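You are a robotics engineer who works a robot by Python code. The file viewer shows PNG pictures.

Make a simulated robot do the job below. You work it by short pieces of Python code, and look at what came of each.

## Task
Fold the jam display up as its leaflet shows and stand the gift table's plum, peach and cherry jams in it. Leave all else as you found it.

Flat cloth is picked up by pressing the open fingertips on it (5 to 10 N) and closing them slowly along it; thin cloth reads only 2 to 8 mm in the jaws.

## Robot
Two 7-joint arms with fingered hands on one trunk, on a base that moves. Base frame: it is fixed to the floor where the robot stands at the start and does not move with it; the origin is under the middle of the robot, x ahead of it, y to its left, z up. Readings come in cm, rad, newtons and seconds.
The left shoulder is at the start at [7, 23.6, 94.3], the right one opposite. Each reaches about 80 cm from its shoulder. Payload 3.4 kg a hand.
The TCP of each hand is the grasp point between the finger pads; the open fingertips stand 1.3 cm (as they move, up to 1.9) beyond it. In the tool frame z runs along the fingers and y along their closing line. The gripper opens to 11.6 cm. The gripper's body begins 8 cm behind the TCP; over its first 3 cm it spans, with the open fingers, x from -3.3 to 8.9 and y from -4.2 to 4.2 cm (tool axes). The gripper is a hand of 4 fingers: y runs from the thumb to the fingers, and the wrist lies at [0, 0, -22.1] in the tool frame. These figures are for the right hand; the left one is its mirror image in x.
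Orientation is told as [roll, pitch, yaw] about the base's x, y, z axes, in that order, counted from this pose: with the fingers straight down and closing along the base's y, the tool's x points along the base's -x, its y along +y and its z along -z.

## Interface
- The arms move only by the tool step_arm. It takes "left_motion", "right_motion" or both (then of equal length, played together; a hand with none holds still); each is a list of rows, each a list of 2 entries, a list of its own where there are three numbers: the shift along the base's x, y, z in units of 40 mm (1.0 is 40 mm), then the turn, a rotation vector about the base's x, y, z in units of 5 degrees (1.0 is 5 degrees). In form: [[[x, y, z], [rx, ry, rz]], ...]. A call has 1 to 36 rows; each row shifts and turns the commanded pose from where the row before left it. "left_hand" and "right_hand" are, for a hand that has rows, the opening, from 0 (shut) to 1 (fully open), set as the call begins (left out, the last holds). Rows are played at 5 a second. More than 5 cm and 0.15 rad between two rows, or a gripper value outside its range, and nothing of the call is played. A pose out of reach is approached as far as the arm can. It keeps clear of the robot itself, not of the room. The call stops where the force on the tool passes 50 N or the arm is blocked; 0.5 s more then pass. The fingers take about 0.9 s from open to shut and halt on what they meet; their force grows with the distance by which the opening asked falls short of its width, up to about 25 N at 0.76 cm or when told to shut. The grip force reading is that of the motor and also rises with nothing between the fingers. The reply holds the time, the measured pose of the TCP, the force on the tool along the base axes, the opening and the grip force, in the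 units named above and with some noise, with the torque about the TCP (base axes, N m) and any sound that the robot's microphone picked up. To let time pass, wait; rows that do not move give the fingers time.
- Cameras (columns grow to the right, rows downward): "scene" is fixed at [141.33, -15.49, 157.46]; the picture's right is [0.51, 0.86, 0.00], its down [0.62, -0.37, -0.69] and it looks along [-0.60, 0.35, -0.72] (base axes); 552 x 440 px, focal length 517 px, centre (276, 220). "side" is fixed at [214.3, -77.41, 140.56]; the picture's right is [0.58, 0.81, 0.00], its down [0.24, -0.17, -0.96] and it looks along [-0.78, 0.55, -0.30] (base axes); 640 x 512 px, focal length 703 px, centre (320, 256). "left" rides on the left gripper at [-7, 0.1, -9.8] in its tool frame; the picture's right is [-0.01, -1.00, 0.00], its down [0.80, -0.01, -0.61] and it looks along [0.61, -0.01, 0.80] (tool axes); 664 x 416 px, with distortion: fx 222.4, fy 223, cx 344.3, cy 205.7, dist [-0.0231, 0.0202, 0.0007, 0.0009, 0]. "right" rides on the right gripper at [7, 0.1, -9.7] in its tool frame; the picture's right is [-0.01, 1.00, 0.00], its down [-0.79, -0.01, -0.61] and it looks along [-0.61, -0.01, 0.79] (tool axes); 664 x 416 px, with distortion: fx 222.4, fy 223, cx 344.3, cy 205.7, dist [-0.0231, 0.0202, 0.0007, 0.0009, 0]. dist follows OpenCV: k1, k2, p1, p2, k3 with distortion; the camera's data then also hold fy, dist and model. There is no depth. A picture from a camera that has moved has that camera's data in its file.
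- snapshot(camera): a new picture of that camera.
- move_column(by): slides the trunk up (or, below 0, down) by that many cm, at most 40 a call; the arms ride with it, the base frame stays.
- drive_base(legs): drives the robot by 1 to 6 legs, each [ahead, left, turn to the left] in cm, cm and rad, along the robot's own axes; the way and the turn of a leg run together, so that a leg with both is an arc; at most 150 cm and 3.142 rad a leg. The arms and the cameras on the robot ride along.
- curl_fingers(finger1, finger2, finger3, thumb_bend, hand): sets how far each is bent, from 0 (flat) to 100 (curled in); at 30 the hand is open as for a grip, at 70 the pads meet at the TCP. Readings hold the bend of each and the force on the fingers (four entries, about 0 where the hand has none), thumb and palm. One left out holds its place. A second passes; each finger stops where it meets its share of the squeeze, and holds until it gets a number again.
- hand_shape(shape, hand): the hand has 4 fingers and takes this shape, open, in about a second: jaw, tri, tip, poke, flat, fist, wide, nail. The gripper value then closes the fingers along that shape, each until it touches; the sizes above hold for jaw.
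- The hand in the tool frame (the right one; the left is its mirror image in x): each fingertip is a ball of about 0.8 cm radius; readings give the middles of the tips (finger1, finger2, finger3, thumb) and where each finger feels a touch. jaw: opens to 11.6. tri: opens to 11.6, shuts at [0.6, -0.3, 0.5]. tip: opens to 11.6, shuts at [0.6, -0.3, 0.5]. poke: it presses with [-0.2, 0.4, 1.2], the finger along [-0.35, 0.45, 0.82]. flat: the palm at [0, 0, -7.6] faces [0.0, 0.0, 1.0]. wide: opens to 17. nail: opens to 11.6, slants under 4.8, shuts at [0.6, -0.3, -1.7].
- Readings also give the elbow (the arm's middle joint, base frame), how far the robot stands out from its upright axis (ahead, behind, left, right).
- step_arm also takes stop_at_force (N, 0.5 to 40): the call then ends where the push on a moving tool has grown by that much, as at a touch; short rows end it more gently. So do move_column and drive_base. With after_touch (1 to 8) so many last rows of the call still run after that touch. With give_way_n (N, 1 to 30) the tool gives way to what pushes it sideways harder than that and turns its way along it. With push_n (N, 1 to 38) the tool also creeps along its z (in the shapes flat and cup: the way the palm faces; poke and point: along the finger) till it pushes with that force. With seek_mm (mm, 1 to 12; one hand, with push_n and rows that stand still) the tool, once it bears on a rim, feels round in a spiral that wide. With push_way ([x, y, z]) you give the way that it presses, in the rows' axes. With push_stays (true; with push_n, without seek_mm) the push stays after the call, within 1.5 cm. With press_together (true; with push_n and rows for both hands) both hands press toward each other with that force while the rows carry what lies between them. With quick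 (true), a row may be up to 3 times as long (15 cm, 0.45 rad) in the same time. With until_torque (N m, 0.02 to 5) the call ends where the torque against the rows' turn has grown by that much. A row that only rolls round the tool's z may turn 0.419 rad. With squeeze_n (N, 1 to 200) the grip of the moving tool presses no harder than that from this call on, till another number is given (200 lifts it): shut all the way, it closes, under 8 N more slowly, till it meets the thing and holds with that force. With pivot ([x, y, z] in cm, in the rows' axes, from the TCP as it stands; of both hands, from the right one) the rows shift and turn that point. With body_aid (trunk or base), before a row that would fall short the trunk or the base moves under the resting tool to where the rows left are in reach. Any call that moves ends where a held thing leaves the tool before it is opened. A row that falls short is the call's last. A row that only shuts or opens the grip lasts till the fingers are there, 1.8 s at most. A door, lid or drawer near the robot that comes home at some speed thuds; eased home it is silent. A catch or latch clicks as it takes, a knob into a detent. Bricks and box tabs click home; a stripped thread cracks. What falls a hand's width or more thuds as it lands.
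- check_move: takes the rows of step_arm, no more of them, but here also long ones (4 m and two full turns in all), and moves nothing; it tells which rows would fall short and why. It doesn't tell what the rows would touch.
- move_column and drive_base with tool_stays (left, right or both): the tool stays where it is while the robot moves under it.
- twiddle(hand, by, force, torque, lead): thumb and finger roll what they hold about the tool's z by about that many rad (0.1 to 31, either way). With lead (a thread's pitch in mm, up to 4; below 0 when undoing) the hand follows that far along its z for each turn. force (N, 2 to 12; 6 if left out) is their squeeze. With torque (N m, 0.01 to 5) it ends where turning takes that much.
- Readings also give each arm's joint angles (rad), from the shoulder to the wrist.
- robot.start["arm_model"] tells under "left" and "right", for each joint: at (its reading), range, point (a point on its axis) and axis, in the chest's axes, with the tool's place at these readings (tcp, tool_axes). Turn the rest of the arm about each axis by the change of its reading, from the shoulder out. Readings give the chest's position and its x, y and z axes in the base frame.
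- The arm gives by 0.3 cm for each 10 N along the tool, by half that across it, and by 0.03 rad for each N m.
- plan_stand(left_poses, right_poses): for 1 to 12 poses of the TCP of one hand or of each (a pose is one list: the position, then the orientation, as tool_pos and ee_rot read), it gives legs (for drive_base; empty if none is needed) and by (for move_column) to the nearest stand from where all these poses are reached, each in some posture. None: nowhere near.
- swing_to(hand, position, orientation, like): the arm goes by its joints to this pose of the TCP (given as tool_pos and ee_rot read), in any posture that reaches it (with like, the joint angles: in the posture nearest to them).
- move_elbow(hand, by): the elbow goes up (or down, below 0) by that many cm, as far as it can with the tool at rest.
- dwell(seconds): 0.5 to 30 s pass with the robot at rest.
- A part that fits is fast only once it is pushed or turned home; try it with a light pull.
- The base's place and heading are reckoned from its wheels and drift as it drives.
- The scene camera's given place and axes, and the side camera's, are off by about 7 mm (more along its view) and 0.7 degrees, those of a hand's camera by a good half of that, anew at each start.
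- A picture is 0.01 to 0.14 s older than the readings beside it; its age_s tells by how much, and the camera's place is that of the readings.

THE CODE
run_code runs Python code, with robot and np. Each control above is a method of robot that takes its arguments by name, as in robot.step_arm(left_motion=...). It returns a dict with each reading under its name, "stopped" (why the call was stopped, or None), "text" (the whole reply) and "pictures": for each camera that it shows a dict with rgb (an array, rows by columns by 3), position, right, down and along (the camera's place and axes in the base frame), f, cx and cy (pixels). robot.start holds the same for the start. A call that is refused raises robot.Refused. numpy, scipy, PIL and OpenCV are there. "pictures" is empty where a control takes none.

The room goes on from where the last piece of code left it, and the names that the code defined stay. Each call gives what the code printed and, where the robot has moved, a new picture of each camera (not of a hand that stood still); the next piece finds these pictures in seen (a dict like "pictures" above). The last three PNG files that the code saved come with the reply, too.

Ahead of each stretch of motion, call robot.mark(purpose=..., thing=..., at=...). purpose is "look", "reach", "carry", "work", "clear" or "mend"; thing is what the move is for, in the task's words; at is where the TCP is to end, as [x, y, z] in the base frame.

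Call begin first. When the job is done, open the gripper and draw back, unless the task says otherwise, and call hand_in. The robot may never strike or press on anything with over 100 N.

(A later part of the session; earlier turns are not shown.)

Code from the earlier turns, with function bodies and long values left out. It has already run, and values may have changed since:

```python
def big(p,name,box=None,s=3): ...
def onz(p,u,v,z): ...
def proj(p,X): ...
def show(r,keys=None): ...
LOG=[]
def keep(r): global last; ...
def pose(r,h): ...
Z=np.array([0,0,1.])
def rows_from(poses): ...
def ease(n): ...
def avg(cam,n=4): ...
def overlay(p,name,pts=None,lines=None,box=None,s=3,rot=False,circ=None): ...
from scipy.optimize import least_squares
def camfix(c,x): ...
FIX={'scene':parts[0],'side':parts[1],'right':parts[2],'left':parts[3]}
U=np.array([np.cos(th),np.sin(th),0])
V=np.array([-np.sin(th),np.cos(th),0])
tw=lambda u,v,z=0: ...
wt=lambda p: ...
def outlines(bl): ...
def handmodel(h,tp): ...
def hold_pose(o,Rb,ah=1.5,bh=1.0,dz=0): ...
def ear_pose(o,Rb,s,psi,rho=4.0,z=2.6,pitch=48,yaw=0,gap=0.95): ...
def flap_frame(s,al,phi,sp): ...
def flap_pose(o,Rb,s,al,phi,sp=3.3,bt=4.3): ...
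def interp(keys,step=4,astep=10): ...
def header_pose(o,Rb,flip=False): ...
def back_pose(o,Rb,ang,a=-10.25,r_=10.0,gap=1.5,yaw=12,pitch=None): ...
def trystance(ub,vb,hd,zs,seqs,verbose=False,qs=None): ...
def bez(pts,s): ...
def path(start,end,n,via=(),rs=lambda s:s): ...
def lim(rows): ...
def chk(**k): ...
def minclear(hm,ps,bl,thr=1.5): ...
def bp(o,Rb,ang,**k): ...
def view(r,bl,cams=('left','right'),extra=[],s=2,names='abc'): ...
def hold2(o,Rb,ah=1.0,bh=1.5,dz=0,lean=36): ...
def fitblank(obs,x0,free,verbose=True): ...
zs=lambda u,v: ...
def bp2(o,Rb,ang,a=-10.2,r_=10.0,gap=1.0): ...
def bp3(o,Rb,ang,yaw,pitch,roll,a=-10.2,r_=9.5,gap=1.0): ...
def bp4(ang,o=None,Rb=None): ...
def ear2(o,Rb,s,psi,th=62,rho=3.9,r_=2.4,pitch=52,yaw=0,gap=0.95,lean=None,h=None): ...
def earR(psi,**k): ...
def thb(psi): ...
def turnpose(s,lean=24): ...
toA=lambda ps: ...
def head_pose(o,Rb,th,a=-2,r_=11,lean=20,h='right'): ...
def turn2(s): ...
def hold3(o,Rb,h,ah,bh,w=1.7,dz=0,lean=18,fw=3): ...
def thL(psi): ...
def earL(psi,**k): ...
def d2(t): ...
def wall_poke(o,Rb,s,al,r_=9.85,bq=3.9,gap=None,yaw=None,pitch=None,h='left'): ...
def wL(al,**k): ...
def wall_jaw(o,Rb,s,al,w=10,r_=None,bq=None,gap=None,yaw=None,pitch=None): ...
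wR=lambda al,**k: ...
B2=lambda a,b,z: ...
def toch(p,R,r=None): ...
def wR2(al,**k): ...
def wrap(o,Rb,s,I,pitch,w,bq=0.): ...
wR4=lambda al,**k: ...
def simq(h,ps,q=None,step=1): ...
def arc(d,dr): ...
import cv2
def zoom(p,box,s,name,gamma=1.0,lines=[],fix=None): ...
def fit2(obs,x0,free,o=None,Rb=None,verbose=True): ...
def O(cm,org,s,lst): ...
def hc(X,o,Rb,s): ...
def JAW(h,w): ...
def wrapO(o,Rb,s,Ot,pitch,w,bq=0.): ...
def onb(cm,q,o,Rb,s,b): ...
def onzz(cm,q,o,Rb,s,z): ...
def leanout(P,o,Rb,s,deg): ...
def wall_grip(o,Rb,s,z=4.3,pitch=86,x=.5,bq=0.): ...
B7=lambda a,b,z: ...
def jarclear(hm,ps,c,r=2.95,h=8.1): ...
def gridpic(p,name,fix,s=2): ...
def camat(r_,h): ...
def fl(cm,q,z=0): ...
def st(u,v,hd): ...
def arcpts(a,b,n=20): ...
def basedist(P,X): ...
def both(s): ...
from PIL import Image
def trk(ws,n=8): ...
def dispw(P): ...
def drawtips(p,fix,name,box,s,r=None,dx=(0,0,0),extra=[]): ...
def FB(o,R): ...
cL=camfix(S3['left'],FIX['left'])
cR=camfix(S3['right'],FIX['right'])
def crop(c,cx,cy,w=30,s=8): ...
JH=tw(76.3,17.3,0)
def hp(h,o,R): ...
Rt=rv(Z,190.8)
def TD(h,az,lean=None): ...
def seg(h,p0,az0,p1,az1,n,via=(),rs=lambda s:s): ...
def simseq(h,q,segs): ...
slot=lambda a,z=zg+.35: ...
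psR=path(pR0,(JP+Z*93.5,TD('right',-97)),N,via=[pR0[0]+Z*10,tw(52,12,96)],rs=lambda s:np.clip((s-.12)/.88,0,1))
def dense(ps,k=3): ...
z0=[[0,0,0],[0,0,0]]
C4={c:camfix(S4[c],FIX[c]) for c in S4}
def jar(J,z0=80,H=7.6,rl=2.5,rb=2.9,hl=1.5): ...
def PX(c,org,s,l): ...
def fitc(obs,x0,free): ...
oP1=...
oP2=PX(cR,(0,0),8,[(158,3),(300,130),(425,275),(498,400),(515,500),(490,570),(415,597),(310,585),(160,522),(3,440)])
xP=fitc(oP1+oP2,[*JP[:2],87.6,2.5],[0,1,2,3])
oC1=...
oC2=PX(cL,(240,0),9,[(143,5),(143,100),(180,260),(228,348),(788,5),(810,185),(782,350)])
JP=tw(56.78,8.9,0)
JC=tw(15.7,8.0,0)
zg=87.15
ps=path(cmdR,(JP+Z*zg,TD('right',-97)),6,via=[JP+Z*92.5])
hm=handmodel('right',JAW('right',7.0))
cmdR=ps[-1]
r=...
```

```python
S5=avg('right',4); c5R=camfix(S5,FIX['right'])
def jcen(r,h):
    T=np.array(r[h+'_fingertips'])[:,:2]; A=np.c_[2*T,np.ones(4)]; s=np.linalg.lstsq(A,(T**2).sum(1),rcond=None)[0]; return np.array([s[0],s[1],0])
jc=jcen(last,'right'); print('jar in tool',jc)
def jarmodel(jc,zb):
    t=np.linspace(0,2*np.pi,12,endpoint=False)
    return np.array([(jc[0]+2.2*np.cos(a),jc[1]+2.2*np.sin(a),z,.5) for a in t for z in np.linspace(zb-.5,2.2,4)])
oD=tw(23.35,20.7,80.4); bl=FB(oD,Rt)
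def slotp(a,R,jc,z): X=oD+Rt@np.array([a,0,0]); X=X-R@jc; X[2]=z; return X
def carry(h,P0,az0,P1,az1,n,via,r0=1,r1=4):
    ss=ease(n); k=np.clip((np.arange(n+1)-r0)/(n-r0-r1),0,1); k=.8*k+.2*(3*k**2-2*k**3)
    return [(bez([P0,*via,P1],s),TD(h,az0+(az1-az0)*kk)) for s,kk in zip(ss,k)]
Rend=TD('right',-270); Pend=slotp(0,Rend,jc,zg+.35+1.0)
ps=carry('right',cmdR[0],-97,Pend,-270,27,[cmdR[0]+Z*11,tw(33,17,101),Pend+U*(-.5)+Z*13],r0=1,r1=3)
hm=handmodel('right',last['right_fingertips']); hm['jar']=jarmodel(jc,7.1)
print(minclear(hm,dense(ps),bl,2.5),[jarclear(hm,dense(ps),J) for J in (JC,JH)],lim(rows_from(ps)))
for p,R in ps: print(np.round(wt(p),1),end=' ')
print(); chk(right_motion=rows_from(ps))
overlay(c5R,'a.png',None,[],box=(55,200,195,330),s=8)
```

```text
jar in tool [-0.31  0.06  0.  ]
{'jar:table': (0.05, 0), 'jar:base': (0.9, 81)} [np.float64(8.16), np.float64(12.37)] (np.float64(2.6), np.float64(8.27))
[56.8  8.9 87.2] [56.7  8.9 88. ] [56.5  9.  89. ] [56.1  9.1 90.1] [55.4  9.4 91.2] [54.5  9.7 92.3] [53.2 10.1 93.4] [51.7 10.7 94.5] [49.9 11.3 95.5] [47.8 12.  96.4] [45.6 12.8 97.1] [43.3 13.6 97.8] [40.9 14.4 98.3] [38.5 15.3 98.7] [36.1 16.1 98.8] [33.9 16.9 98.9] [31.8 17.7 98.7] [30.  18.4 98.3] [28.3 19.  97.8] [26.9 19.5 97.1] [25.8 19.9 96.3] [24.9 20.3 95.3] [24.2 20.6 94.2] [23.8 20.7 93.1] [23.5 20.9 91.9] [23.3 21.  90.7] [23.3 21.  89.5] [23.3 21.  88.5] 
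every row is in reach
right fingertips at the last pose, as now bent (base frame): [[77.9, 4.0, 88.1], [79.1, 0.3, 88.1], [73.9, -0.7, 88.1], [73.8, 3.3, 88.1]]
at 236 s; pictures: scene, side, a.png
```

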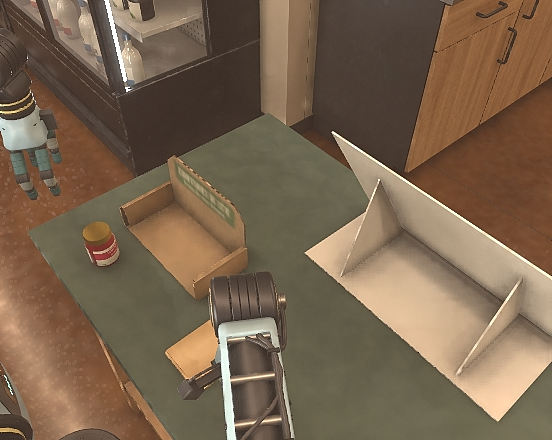

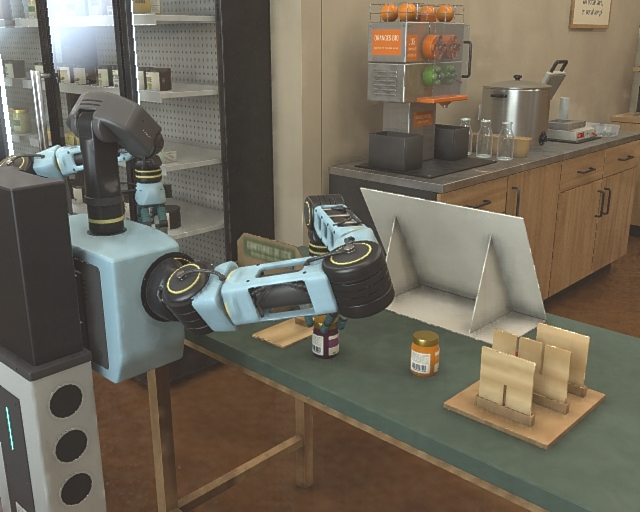

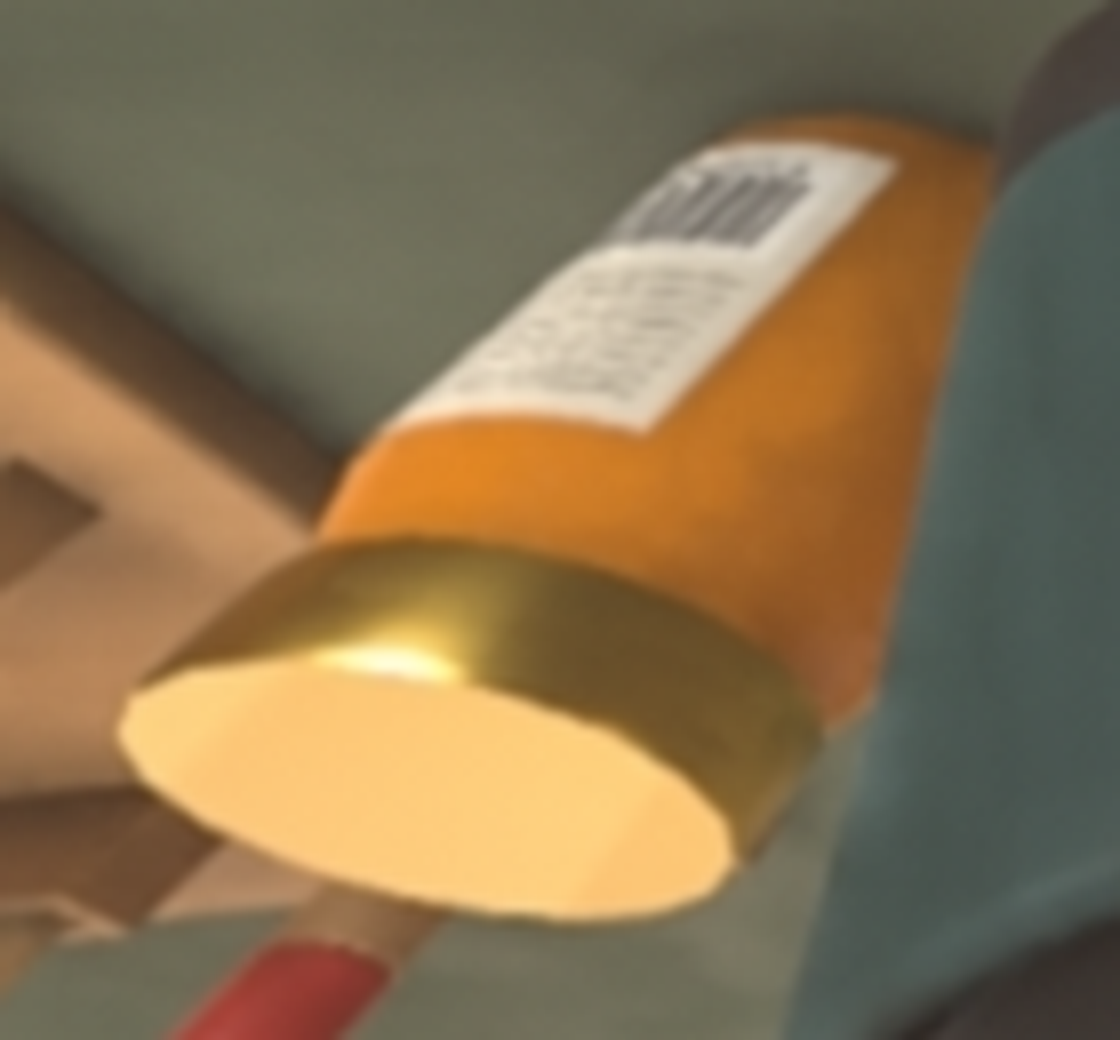

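```python
oH1=PX(c5R,(55,200),8,[(118,735),(135,695),(210,667),(310,660),(480,687),(600,727),(690,785),(735,850),(715,890),(650,915),(550,917),(420,900),(270,855),(160,795)])
xH=fitc(oH1,[*JH[:2],87.55,2.33],[0,1,3]); xH=fitc(oH1,[*JH[:2],87.55,2.33],[0,1,2])
robot.mark(purpose='carry',thing='plum jam',at=(Pend-Z*1.0).round(1).tolist())
r=keep(robot.step_arm(right_motion=rows_from(ps))); show(r); cmdR=ps[-1]
print(wt(pose(r,'right')[0]),r['right_fingertips'],r['right_finger forces'])
if r['stopped'] is None and np.linalg.norm(pose(r,'right')[0]-Pend)<.8 and r['right_width']>2.5:
    r=keep(robot.step_arm(right_motion=[[[0,0,-.3/4],[0,0,0]]]*6,stop_at_force=3)); show(r)
    print(wt(pose(r,'right')[0]),r['right_fingertips'],r['right_finger forces'])
```

```text
centre [75.66 15.55 87.55] r 2.35 rms 0.02
centre [75.52 15.45 87.62] r 2.33 rms 0.02
t 241.7 stopped None
left [ 61.04 -16.41  95.19] rot [   0.1    0.5 -107.1] F [0.3, 0.8, 0.1] w 6.99 ff 0.1 jaw q [-0.37  1.87  0.92  2.23 -1.02  1.79  2.01] elb [ 43.4  -40.06 109.28]
right [76.11  1.89 88.49] rot [  0.2  -0.3 -79.2] F [1.2, -0.7, -2.7] w 3.05 ff 20.7 jaw q [ 2.07 -0.21 -1.99  0.97  2.27 -1.48  2.58] elb [104.11 -11.05 111.95]
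base [93.37, -43.98, 1.743] chest [93.46, -43.83, 100.35]
  | right joints allow a turn about the tool's z of: [0.524, -5.585]
[23.33 21.08 88.49] [[1.94, 2.04, 0.48], [-1.96, 2.69, 0.43], [-1.88, -2.62, 0.47], [1.88, -1.86, 0.42]] [17.3, 20.5, 22.8, 0.0, 21.1, 0.0]
t 243.4 stopped stopped in row 6 (right hand): the force on the tool changed by as much as was asked; the commanded pose now lies on the row's line, as far along as the tool got
left [ 61.04 -16.41  95.18] rot [   0.     0.4 -107.1] F [-0.3, 0.1, -0.3] w 6.99 ff 0.0 jaw q [-0.37  1.87  0.92  2.23 -1.02  1.79  2.01] elb [ 43.4  -40.06 109.28]
right [76.18  1.68 87.36] rot [  0.1  -0.3 -79.4] F [-0.6, 0.2, -1.1] w 3.05 ff 20.7 jaw q [ 2.06 -0.2  -1.99  0.99  2.26 -1.45  2.6 ] elb [103.93 -11.12 111.34]
base [93.37, -43.98, 1.743] chest [93.46, -43.85, 100.35]
  | right joints allow a turn about the tool's z of: [0.524, -5.585]
  | stopped in row 6 (right hand): the force on the tool changed by as much as was asked; the commanded pose now lies on the row's line, as far along as the tool got
[23.36 20.86 87.36] [[1.94, 2.04, 0.48], [-1.96, 2.69, 0.43], [-1.88, -2.62, 0.47], [1.88, -1.86, 0.42]] [17.5, 20.5, 23.4, 0.1, 21.2, 0.1]
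at 243 s; pictures: scene, right, side
```

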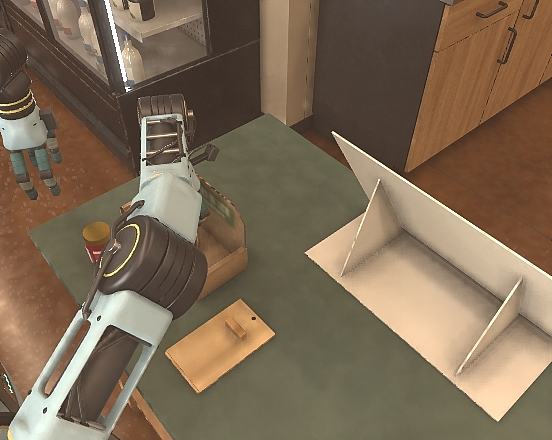

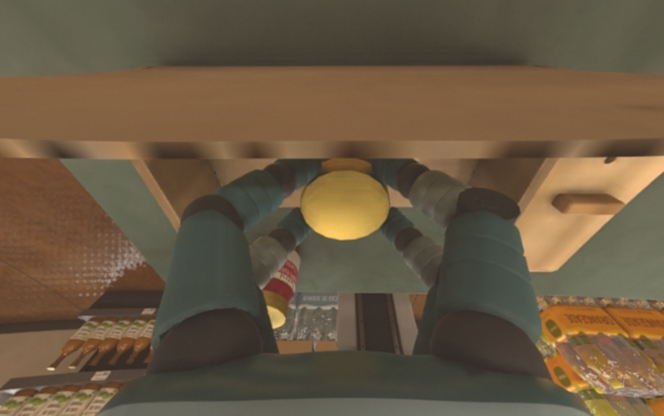

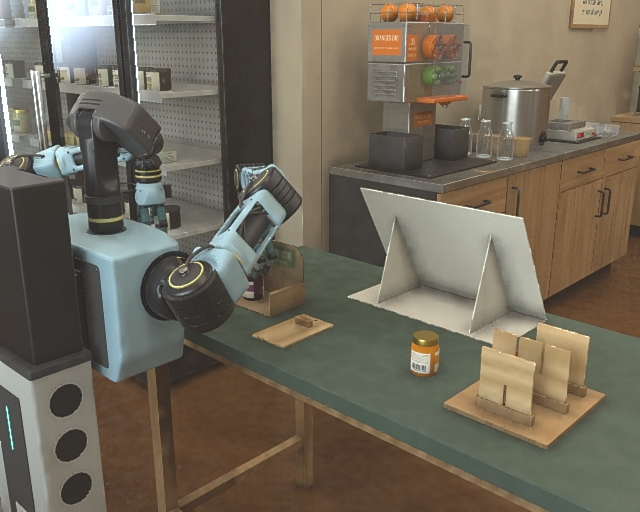

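```python
JH=tw(75.6,15.5,0); JPn=pose(last,'right')[0]+pose(last,'right')[1]@jcen(last,'right'); print(wt(JPn),jcen(last,'right'))
P0=pose(last,'right')[0]; Pe=JH+Z*(zg+.05)
ps=carry('right',P0,-270,Pe,-256,20,[P0+Z*7,P0+Z*12+U*8,Pe+Z*12-U*8,Pe+Z*7],r0=3,r1=3)
ps[0]=(P0,TD('right',-270))
hm=handmodel('right',JAW('right',7.0))
print(minclear(hm,dense(ps),bl,2.5),[jarclear(hm,dense(ps),J,2.4,7.9) for J in (JC,JH,JPn)],lim(rows_from(ps)))
for p,R in ps: print(np.round(wt(p),1),end=' ')
print(); c=robot.check_move(right_motion=rows_from(ps)); print(c['text'])
l6=avg('left',4); overlay(camfix(l6,FIX['left']),'a.png',None,outlines(bl)+jar(JPn,80.3,7.55,2.33,2.7,1.4),box=(150,130,420,400),s=4)
r6=avg('right',4); big(r6,'b.png',box=(230,220,340,340),s=8)
```

```text
[23.44 20.43 87.36] [-0.43  0.08  0.  ]
{'cam:back': (1.64, 0)} [np.float64(8.11), np.float64(1.32), np.float64(1.27)] (np.float64(5.48), np.float64(1.1))
[23.4 20.9 87.4] [23.4 20.9 88.3] [23.7 20.8 89.5] [24.4 20.8 90.8] [25.7 20.7 92.1] [27.8 20.5 93.4] [30.6 20.3 94.6] [34.4 19.9 95.6] [38.9 19.4 96.4] [44.  18.8 96.8] [49.5 18.2 97. ] [54.9 17.6 96.8] [60.  17.  96.3] [64.6 16.5 95.5] [68.3 16.1 94.5] [71.2 15.8 93.3] [73.2 15.6 92. ] [74.5 15.6 90.6] [75.2 15.5 89.4] [75.5 15.5 88.2] [75.6 15.5 87.2] 
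every row is in reach
right fingertips at the last pose, as now bent (base frame): [[129.5, 8.8, 86.8], [131.6, 5.6, 86.8], [126.9, 3.4, 86.8], [125.9, 7.1, 86.8]]
at 243 s; pictures: scene, side, a.png, b.png
```

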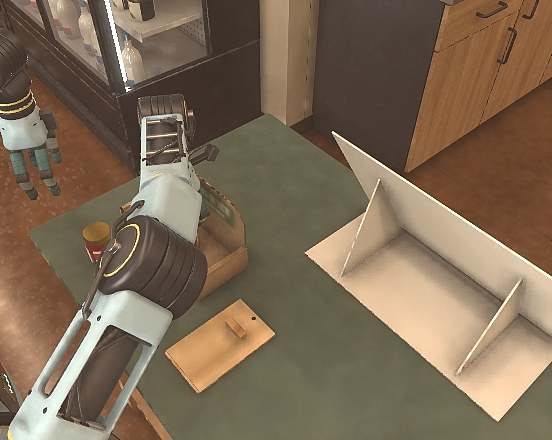

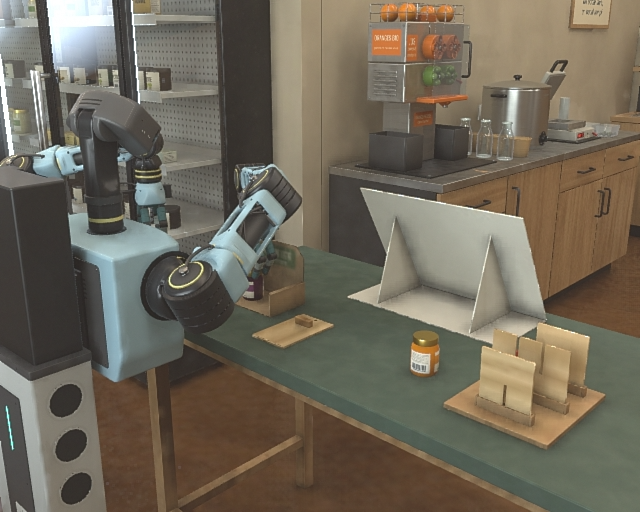

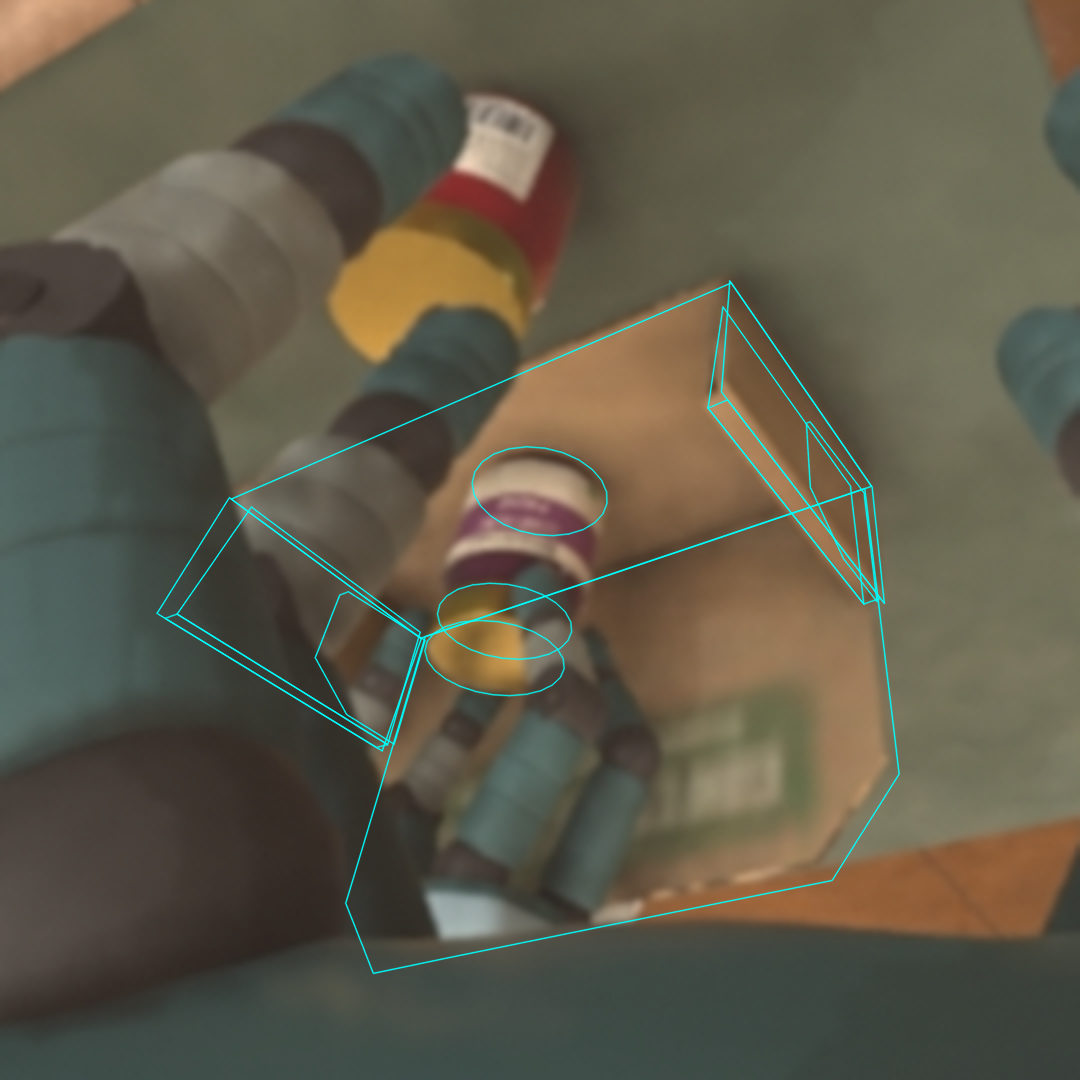

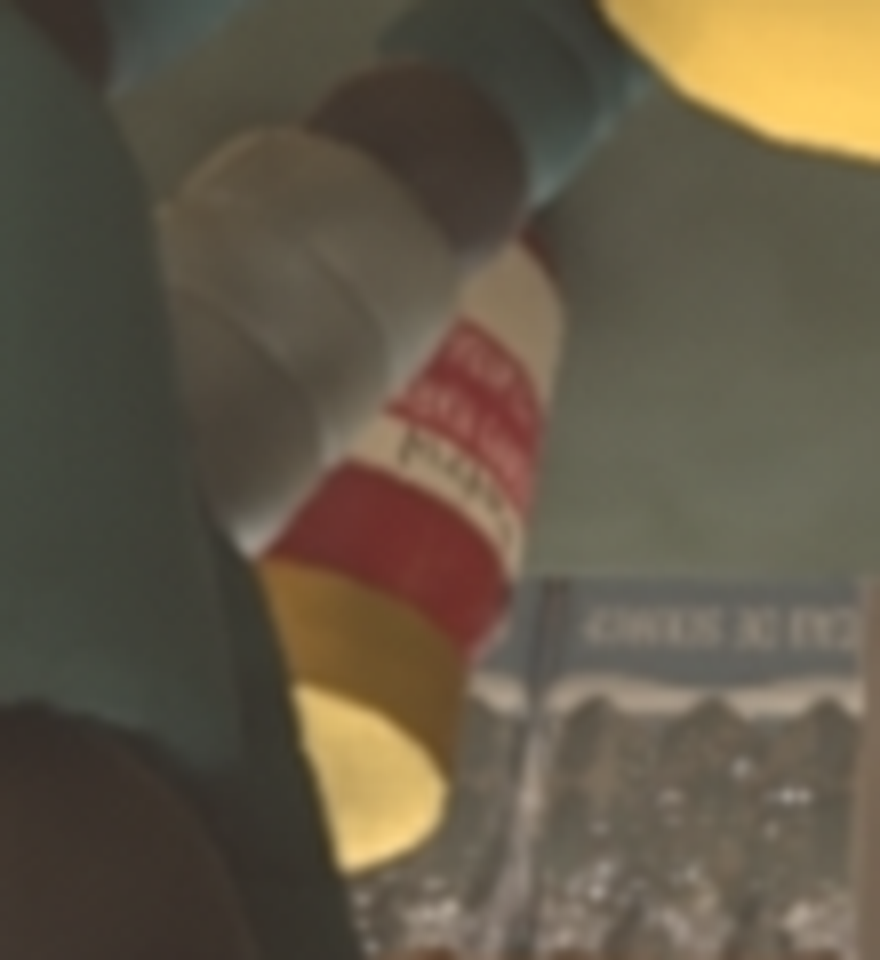

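```python
ps=carry('right',P0,-270,Pe,-270,23,[P0+Z*7,P0+Z*12+U*8,Pe+Z*12-U*8,Pe+Z*7],r0=3,r1=3)
rows=rows_from(ps); print(lim(rows),[jarclear(hm,dense(ps),J,2.4,7.9) for J in (JC,JH,JPn)])
c=robot.check_move(right_motion=rows); print(c['text'])
assert 'every row is in reach' in c['text']
robot.mark(purpose='clear',thing='plum jam',at=P0.round(1).tolist())
r=keep(robot.step_arm(right_motion=[z0],right_hand=.6)); print(r['right_width'],r['right_fingertips'],wt(pose(r,'right')[0]))
if r['right_width']>6:
    robot.mark(purpose='reach',thing='peach jam',at=Pe.round(1).tolist())
    r=keep(robot.step_arm(right_motion=rows)); show(r); print(wt(pose(r,'right')[0])); cmdR=ps[-1]
```

```text
(np.float64(4.8), np.float64(0.0)) [np.float64(8.11), np.float64(1.35), np.float64(1.27)]
every row is in reach
right fingertips at the last pose, as now bent (base frame): [[130.2, 8.5, 86.8], [131.4, 4.9, 86.8], [126.3, 3.9, 86.8], [126.2, 7.7, 86.8]]
6.99 [[1.87, 4.27, 0.49], [-1.92, 4.44, 0.49], [-1.8, -4.35, 0.5], [1.92, -4.28, 0.45]] [23.36 20.86 87.4 ]
t 250.6 stopped None
left [ 61.13 -16.44  95.27] rot [  -0.1    0.3 -107.1] F [0.2, 0.0, -0.4] w 6.99 ff 0.1 jaw q [-0.37  1.87  0.92  2.22 -1.01  1.79  2.01] elb [ 43.02 -39.99 108.91]
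right [128.51   6.13  87.31] rot [  0.2  -0.3 -79.1] F [0.3, 0.5, -0.3] w 6.96 ff 0.0 jaw q [ 2.41  1.32 -2.26  1.71  1.77 -1.68  1.87] elb [140.31 -21.98 105.3 ]
base [93.37, -43.98, 1.743] chest [93.74, -43.99, 100.1]
  | right joints allow a turn about the tool's z of: [1.047, -4.887]
[75.6  15.43 87.31]
at 251 s; pictures: scene, right, side
```

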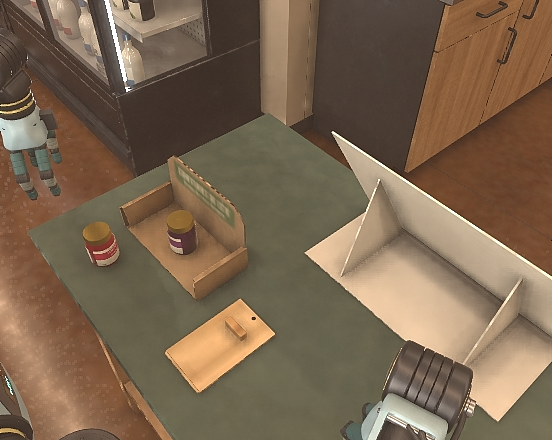

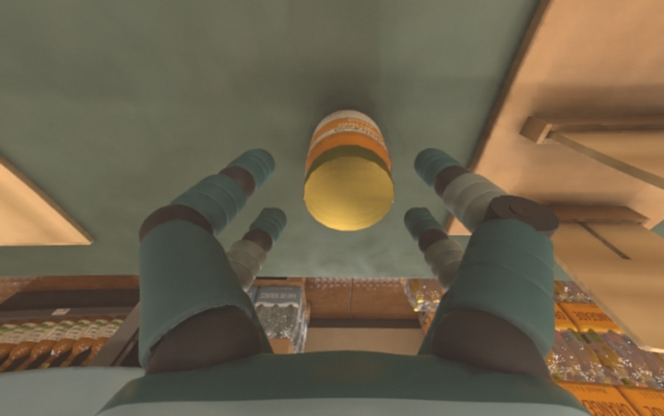

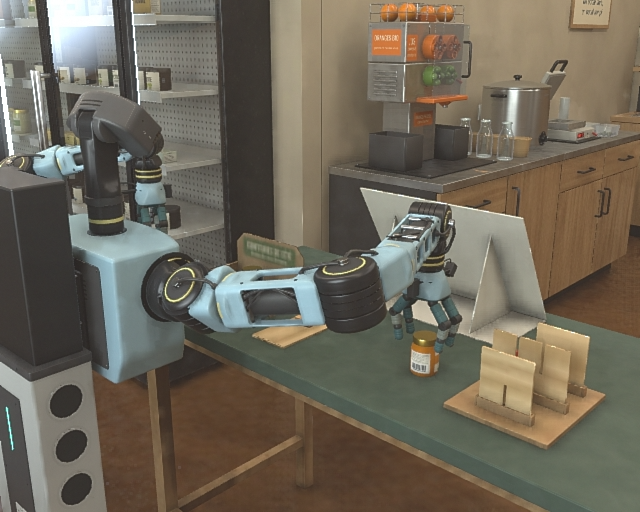

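```python
r7=avg('right',8); c7=camfix(r7,FIX['right'])
overlay(c7,'a.png',None,[],box=(290,100,410,245),s=7)
im=Image.fromarray(r7['rgb']).crop((305,105,395,160)).rotate(180).resize((1080,1000),Image.BICUBIC)
from PIL import ImageOps
ImageOps.autocontrast(im).save('b.png')
```

```text
at 251 s; pictures: a.png, b.png
```

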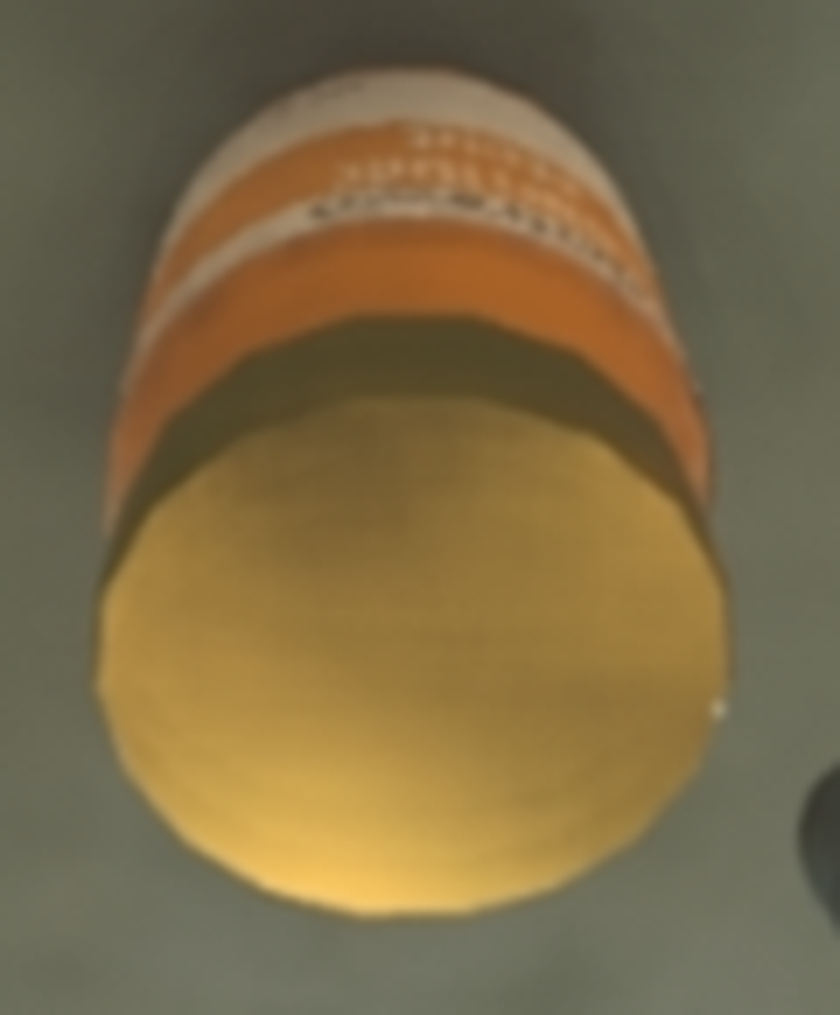

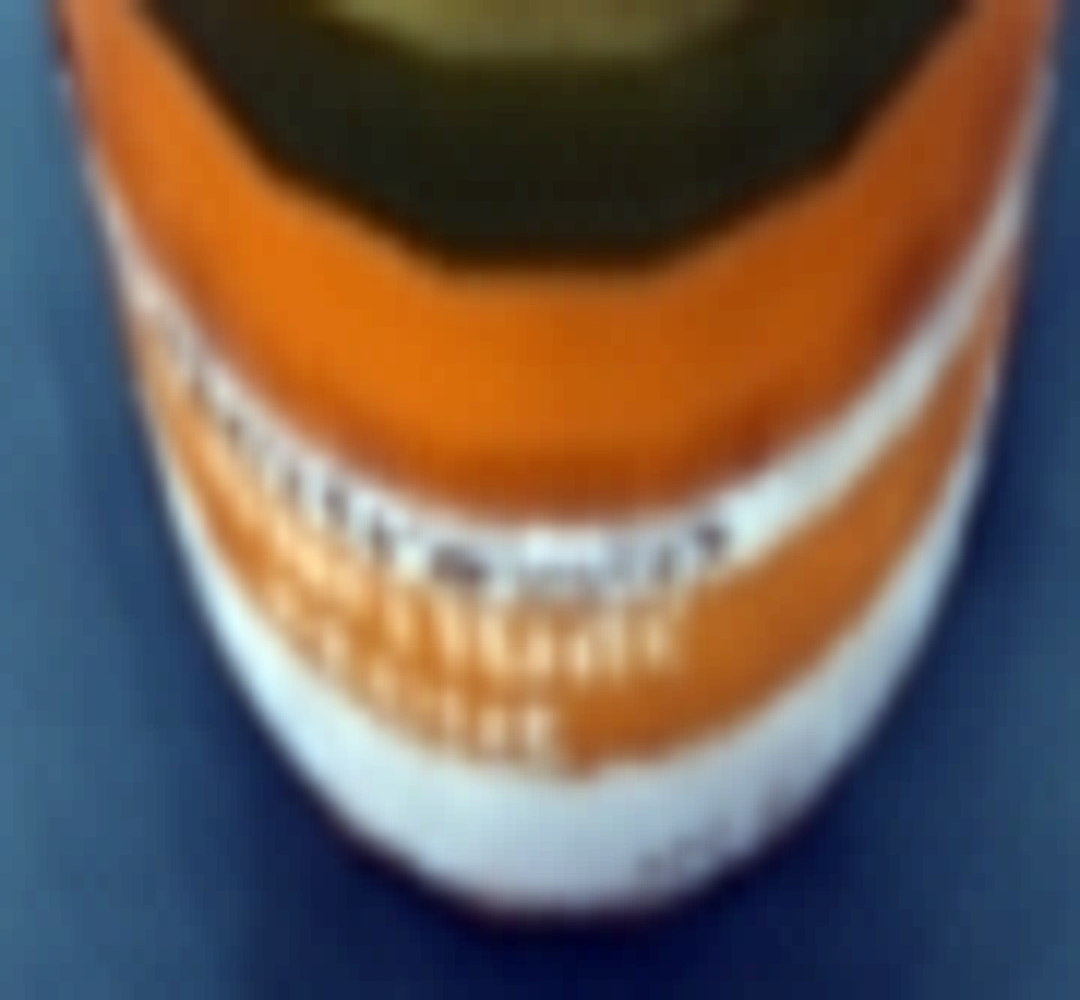

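```python
oH2=PX(c7,(290,100),7,[(100,685),(103,605),(150,515),(240,440),(355,398),(480,400),(590,437),(675,505),(725,595),(728,680),(700,765),(640,835),(560,885),(465,912),(360,912),(262,885),(180,832),(125,765)])
xH=fitc(oH2,[*JH[:2],87.55,2.33],[0,1,3]); xH2=fitc(oH2,[*JH[:2],87.55,2.33],[0,1,2])
# same fit on the held plum earlier, to see the camera's offset against the fingertips
def lidfit(c,box,z=87.55):
    im=c['rgb'].astype(float); x0,y0,x1,y1=box; sub=im[y0:y1,x0:x1]
    m=((sub[...,0]>200)&(sub[...,2]<sub[...,0]*.8)&(sub[...,1]>170)).astype(np.uint8)
    n,lab,stt,_=cv2.connectedComponentsWithStats(m); m=(lab==1+np.argmax(stt[1:,4])).astype(np.uint8)
    cn=max(cv2.findContours(m,cv2.RETR_EXTERNAL,cv2.CHAIN_APPROX_NONE)[0],key=len)[::6,0]
    return fitc([(c,np.array(q)+[x0+.5,y0+.5]) for q in cn],[*onz(c,(x0+x1)/2,(y0+y1)/2,z)[:2],z,2.33],[0,1,3])
xp=lidfit(c5R,(295,165,395,245)); rp=[x for x in LOG if abs(x['t']-235.6)<.2][-1]
Pp,Rp=pose(rp,'right'); off=Rp.T@(xp[:3]-Pp)-jcen(rp,'right'); off[2]=0; print('camera minus tips (tool)',off)
Pn,Rn=pose(last,'right'); dd=xH[:3]-Rn@off-Pn; dd[2]=zg-Pn[2]; print('shift',dd, 'in tool',Rn.T@dd)
assert np.linalg.norm(dd)<1.0
robot.mark(purpose='reach',thing='peach jam',at=(Pn+dd).round(1).tolist())
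r=keep(robot.step_arm(right_motion=[[(dd/4).tolist(),[0,0,0]],z0,z0,z0,z0,z0,z0],right_hand=0,squeeze_n=20)); show(r)
cmdR=(cmdR[0]+dd,cmdR[1]); print(wt(pose(r,'right')[0]),r['right_fingertips'],r['right_finger forces'],jcen(r,'right'))
```

```text
centre [75.95 15.83 87.55] r 2.32 rms 0.01
centre [75.95 15.81 87.53] r 2.33 rms 0.01
centre [56.77  9.18 87.55] r 2.15 rms 0.13
camera minus tips (tool) [-0.1   0.12  0.  ]
shift [ 0.13  0.53 -0.16] in tool [0.5  0.22 0.16]
t 252.5 stopped None
left [ 61.15 -16.43  95.27] rot [  -0.1    0.3 -107.1] F [0.2, -0.4, -0.1] w 6.99 ff 0.0 jaw q [-0.37  1.87  0.92  2.22 -1.01  1.79  2.01] elb [ 43.02 -39.99 108.91]
right [128.59   6.69  86.96] rot [  0.2  -0.3 -79.1] F [-0.7, 0.2, 0.1] w 3.28 ff 13.9 jaw q [ 2.4   1.3  -2.26  1.68  1.78 -1.67  1.86] elb [140.18 -21.76 105.71]
base [93.37, -43.98, 1.743] chest [93.75, -43.97, 100.1]
  | right joints allow a turn about the tool's z of: [1.047, -4.887]
[75.78 15.96 86.96] [[1.88, 2.18, 0.35], [-1.88, 2.71, 0.49], [-1.92, -2.63, 0.45], [1.85, -2.16, 0.46]] [10.7, 12.9, 12.2, 0.1, 10.2, 0.0] [-0.34  0.03  0.  ]
at 253 s; pictures: scene, right, side
```

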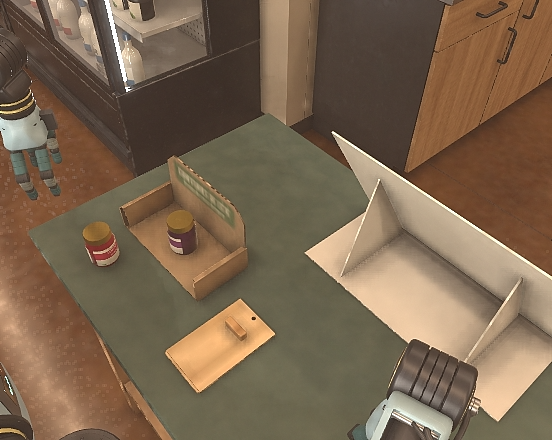

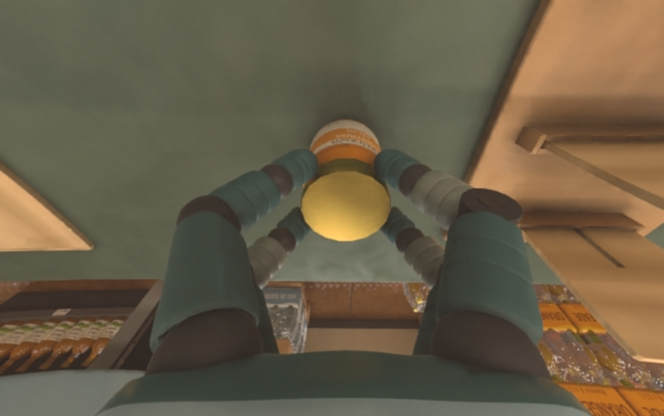

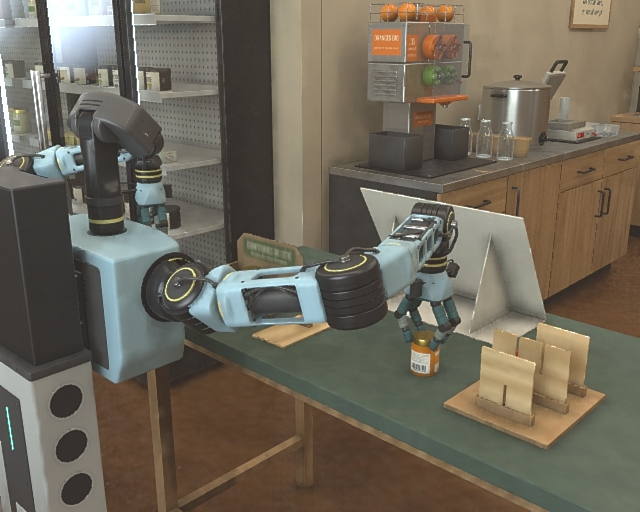

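```python
s8=avg('scene',6); c8=camfix(s8,FIX['scene'])
overlay(c8,'a.png',None,[],box=(110,145,260,310),s=7)
```

```text
at 253 s; pictures: a.png
```

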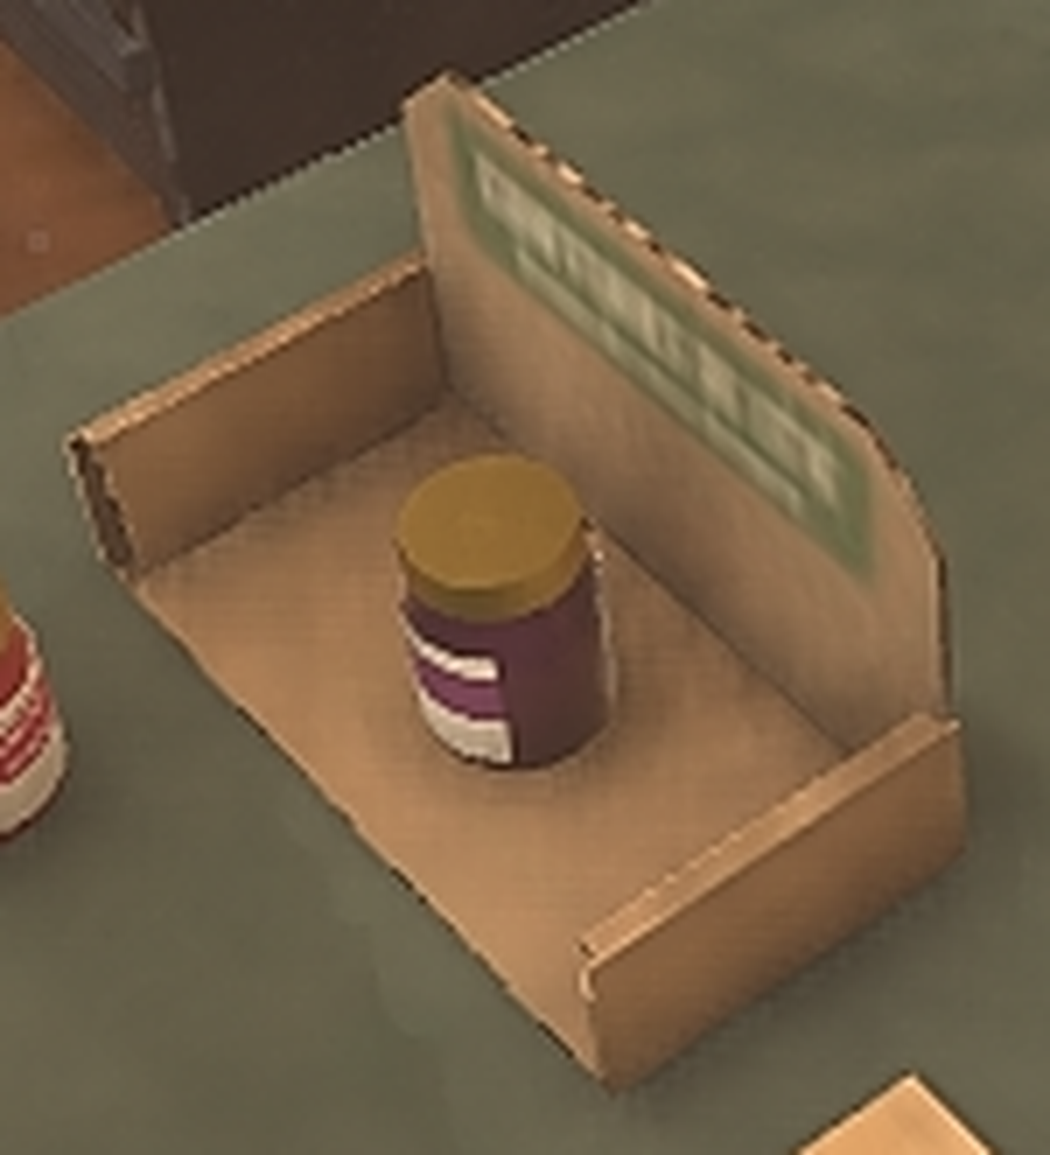

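```python
g=lambda x,y,z:onz(c8,110+x/7,145+y/7,z)
LT=g(68,440,85.75); RT_=g(590,965,85.75); LB=g(110,565,80.2); RB=g(612,1092,80.05); RRt=g(958,722,85.75); RRb=g(962,845,80.05)
print([np.round(wt(x),1) for x in (LT,RT_,LB,RB,RRt,RRb)])
ax=(LT-RT_); print('width',np.linalg.norm(ax)); ax/=np.linalg.norm(ax); bx=np.cross(Z,ax); cen=(LT+RT_)/2-bx*5.8
pl=g(490,521,87.85); print('yaw',np.degrees(np.arctan2(ax[1],ax[0]))+180-10.8,'plum a,b',(pl-cen)@ax,(pl-cen)@bx)
jc=np.array([-.43,.05,0]); zG=86.96
Rend=TD('right',-90); Pend=oD+Rt@np.array([-6.9,.2,0])-Rend@jc; Pend[2]=zG+.3+1.0
Ph=Pend+Z*7.5
P0=cmdR[0]
ps=carry('right',P0,-270,Pend,-90,30,[P0+Z*10,P0+Z*13-U*12,Pend+Z*14+U*10-V*2,Pend+Z*12,Pend+Z*7],r0=1,r1=6)
hm=handmodel('right',last['right_fingertips']); hm['jar']=jarmodel(jc,7.0)
print(minclear(hm,dense(ps),bl,2.0),[jarclear(hm,dense(ps),J,2.7,7.9) for J in (JC,JPn)],lim(rows_from(ps)))
for p,R in ps: print(np.round(wt(p),1),end=' ')
print(); c=robot.check_move(right_motion=rows_from(ps)); print(c['text'])
for w in (3.1,4.5,5.5,6.0): 
    hm2=handmodel('right',JAW('right',w)); pp=[(Pend-Z*1.0,Rend)]; print(w,jarclear(hm2,pp,JPn,2.35,7.85),minclear(hm2,pp,bl,2))
```

```text
[array([11.8, 14.9, 85.8]), array([35.5, 15.7, 85.8]), array([11.3, 15.2, 80.2]), array([35.2, 15.8, 80. ]), array([35.3, 27.1, 85.8]), array([34.8, 27.3, 80. ])]
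width 23.73402106488343
yaw 1.8873538710387372 plum a,b -0.11797163247811247 0.043403308851482254
{'jar:table': (0.04, 0), 'jar:strip0': (1.25, 76), 'jar:flap0': (1.25, 76), 'jar:wall0': (1.9, 74), 'jar:ear0': (1.92, 81), 'jar:base': (0.76, 90), 'f3:strip0': (1.7, 90), 'f3:flap0': (1.7, 90)} [np.float64(11.04), np.float64(0.69)] (np.float64(3.36), np.float64(8.61))
[75.8 16.  87. ] [75.8 16.  88.1] [75.5 16.  89.3] [75.1 16.  90.5] [74.4 16.  91.7] [73.3 16.1 92.9] [71.9 16.1 94.1] [70.1 16.2 95.2] [67.9 16.3 96.2] [65.3 16.5 97.1] [62.4 16.7 97.9] [59.3 16.9 98.6] [56.1 17.1 99.1] [52.7 17.4 99.4] [49.4 17.7 99.6] [46.3 18.  99.7] [43.3 18.4 99.6] [40.6 18.7 99.3] [38.2 19.  98.8] [36.2 19.2 98.3] [34.5 19.4 97.6] [33.2 19.6 96.8] [32.2 19.8 95.9] [31.4 19.9 94.9] [30.9 20.  93.9] [30.6 20.  92.8] [30.4 20.  91.8] [30.4 20.1 90.8] [30.3 20.1 89.9] [30.3 20.1 89. ] [30.3 20.1 88.3] 
every row is in reach
right fingertips at the last pose, as now bent (base frame): [[81.3, -0.1, 87.8], [80.1, 3.6, 87.8], [85.3, 4.6, 87.8], [85.5, 0.8, 87.8]]
3.1 0.76 {'f3:wall0': (1.82, 0), 'f3:strip0': (1.26, 0), 'f3:flap0': (1.26, 0), 'th:wall0': (1.82, 0), 'th:strip0': (1.26, 0), 'th:flap0': (1.26, 0)}
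4.5 0.36 {'f3:ear0': (1.65, 0), 'f3:wall0': (1.22, 0), 'f3:strip0': (0.67, 0), 'f3:flap0': (0.67, 0), 'th:wall0': (1.22, 0), 'th:strip0': (0.67, 0), 'th:flap0': (0.67, 0)}
5.5 0.1 {'f3:ear0': (1.39, 0), 'f3:wall0': (0.8, 0), 'f3:strip0': (0.34, 0), 'f3:flap0': (0.34, 0), 'th:wall0': (0.8, 0), 'th:strip0': (0.34, 0), 'th:flap0': (0.34, 0)}
6.0 -0.08 {'f3:ear0': (1.3, 0), 'f3:wall0': (0.61, 0), 'f3:strip0': (0.21, 0), 'f3:flap0': (0.21, 0), 'th:wall0': (0.61, 0), 'th:strip0': (0.21, 0), 'th:flap0': (0.21, 0)}
at 253 s; pictures: scene, side
```

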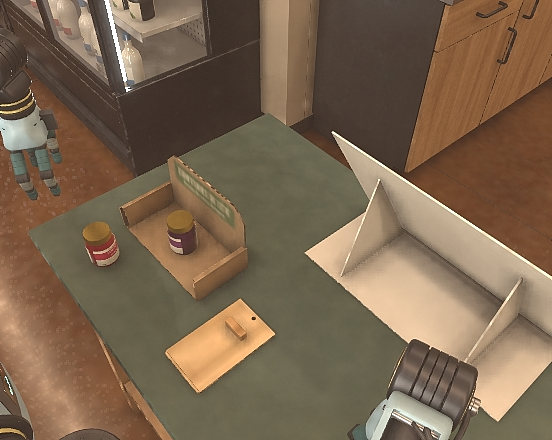

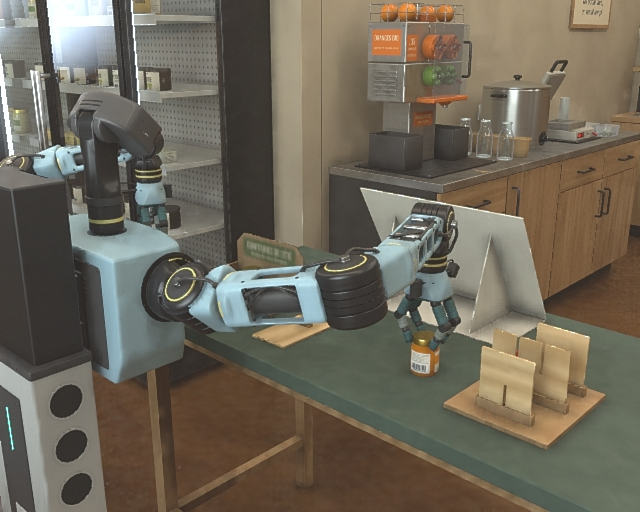

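```python
d8=avg('side',6); c9=camfix(d8,FIX['side'])
Pn,Rn=pose(last,'right'); drift=tw(76.3,17.51,0)-(Pn+Rn@jcen(last,'right')); drift[2]=0; print(drift)
hm=handmodel('right',last['right_fingertips']); print(np.round(hm['f2'],2))
box=(385,285,470,385); s=11
im=np.ascontiguousarray(overlay(c9,None,None,[],box=box,s=s)); im0=im.copy()
for k in ('f1','f2','f3','th'):
    for sp in hm[k]:
        X=Pn+drift+Rn@sp[:3]; q=(proj(c9,X)[0]-box[:2])*s; rad=sp[3]*c9['f']/((X-c9['position'])@np.array(c9['along']))*s
        cv2.circle(im,(int(q[0]),int(q[1])),int(rad),(255,255,0),1,cv2.LINE_AA)
Image.fromarray(im0).save('a.png'); Image.fromarray(im).save('b.png')
```

```text
[0.13 1.94 0.  ]
[[-1.9   2.3  -7.4   1.15]
 [-1.9   2.93 -6.48  1.15]
 [-1.9   3.55 -5.56  1.15]
 [-1.89  4.18 -4.64  1.15]
 [-1.89  4.8  -3.72  1.15]
 [-1.89  4.54 -3.19  0.98]
 [-1.89  4.28 -2.67  0.95]
 [-1.89  4.02 -2.14  0.92]
 [-1.89  3.76 -1.61  0.9 ]
 [-1.88  3.49 -1.09  0.88]
 [-1.88  3.23 -0.56  0.85]
 [-1.88  2.97 -0.04  0.82]
 [-1.88  2.71  0.49  0.8 ]]
at 253 s; pictures: a.png, b.png
```

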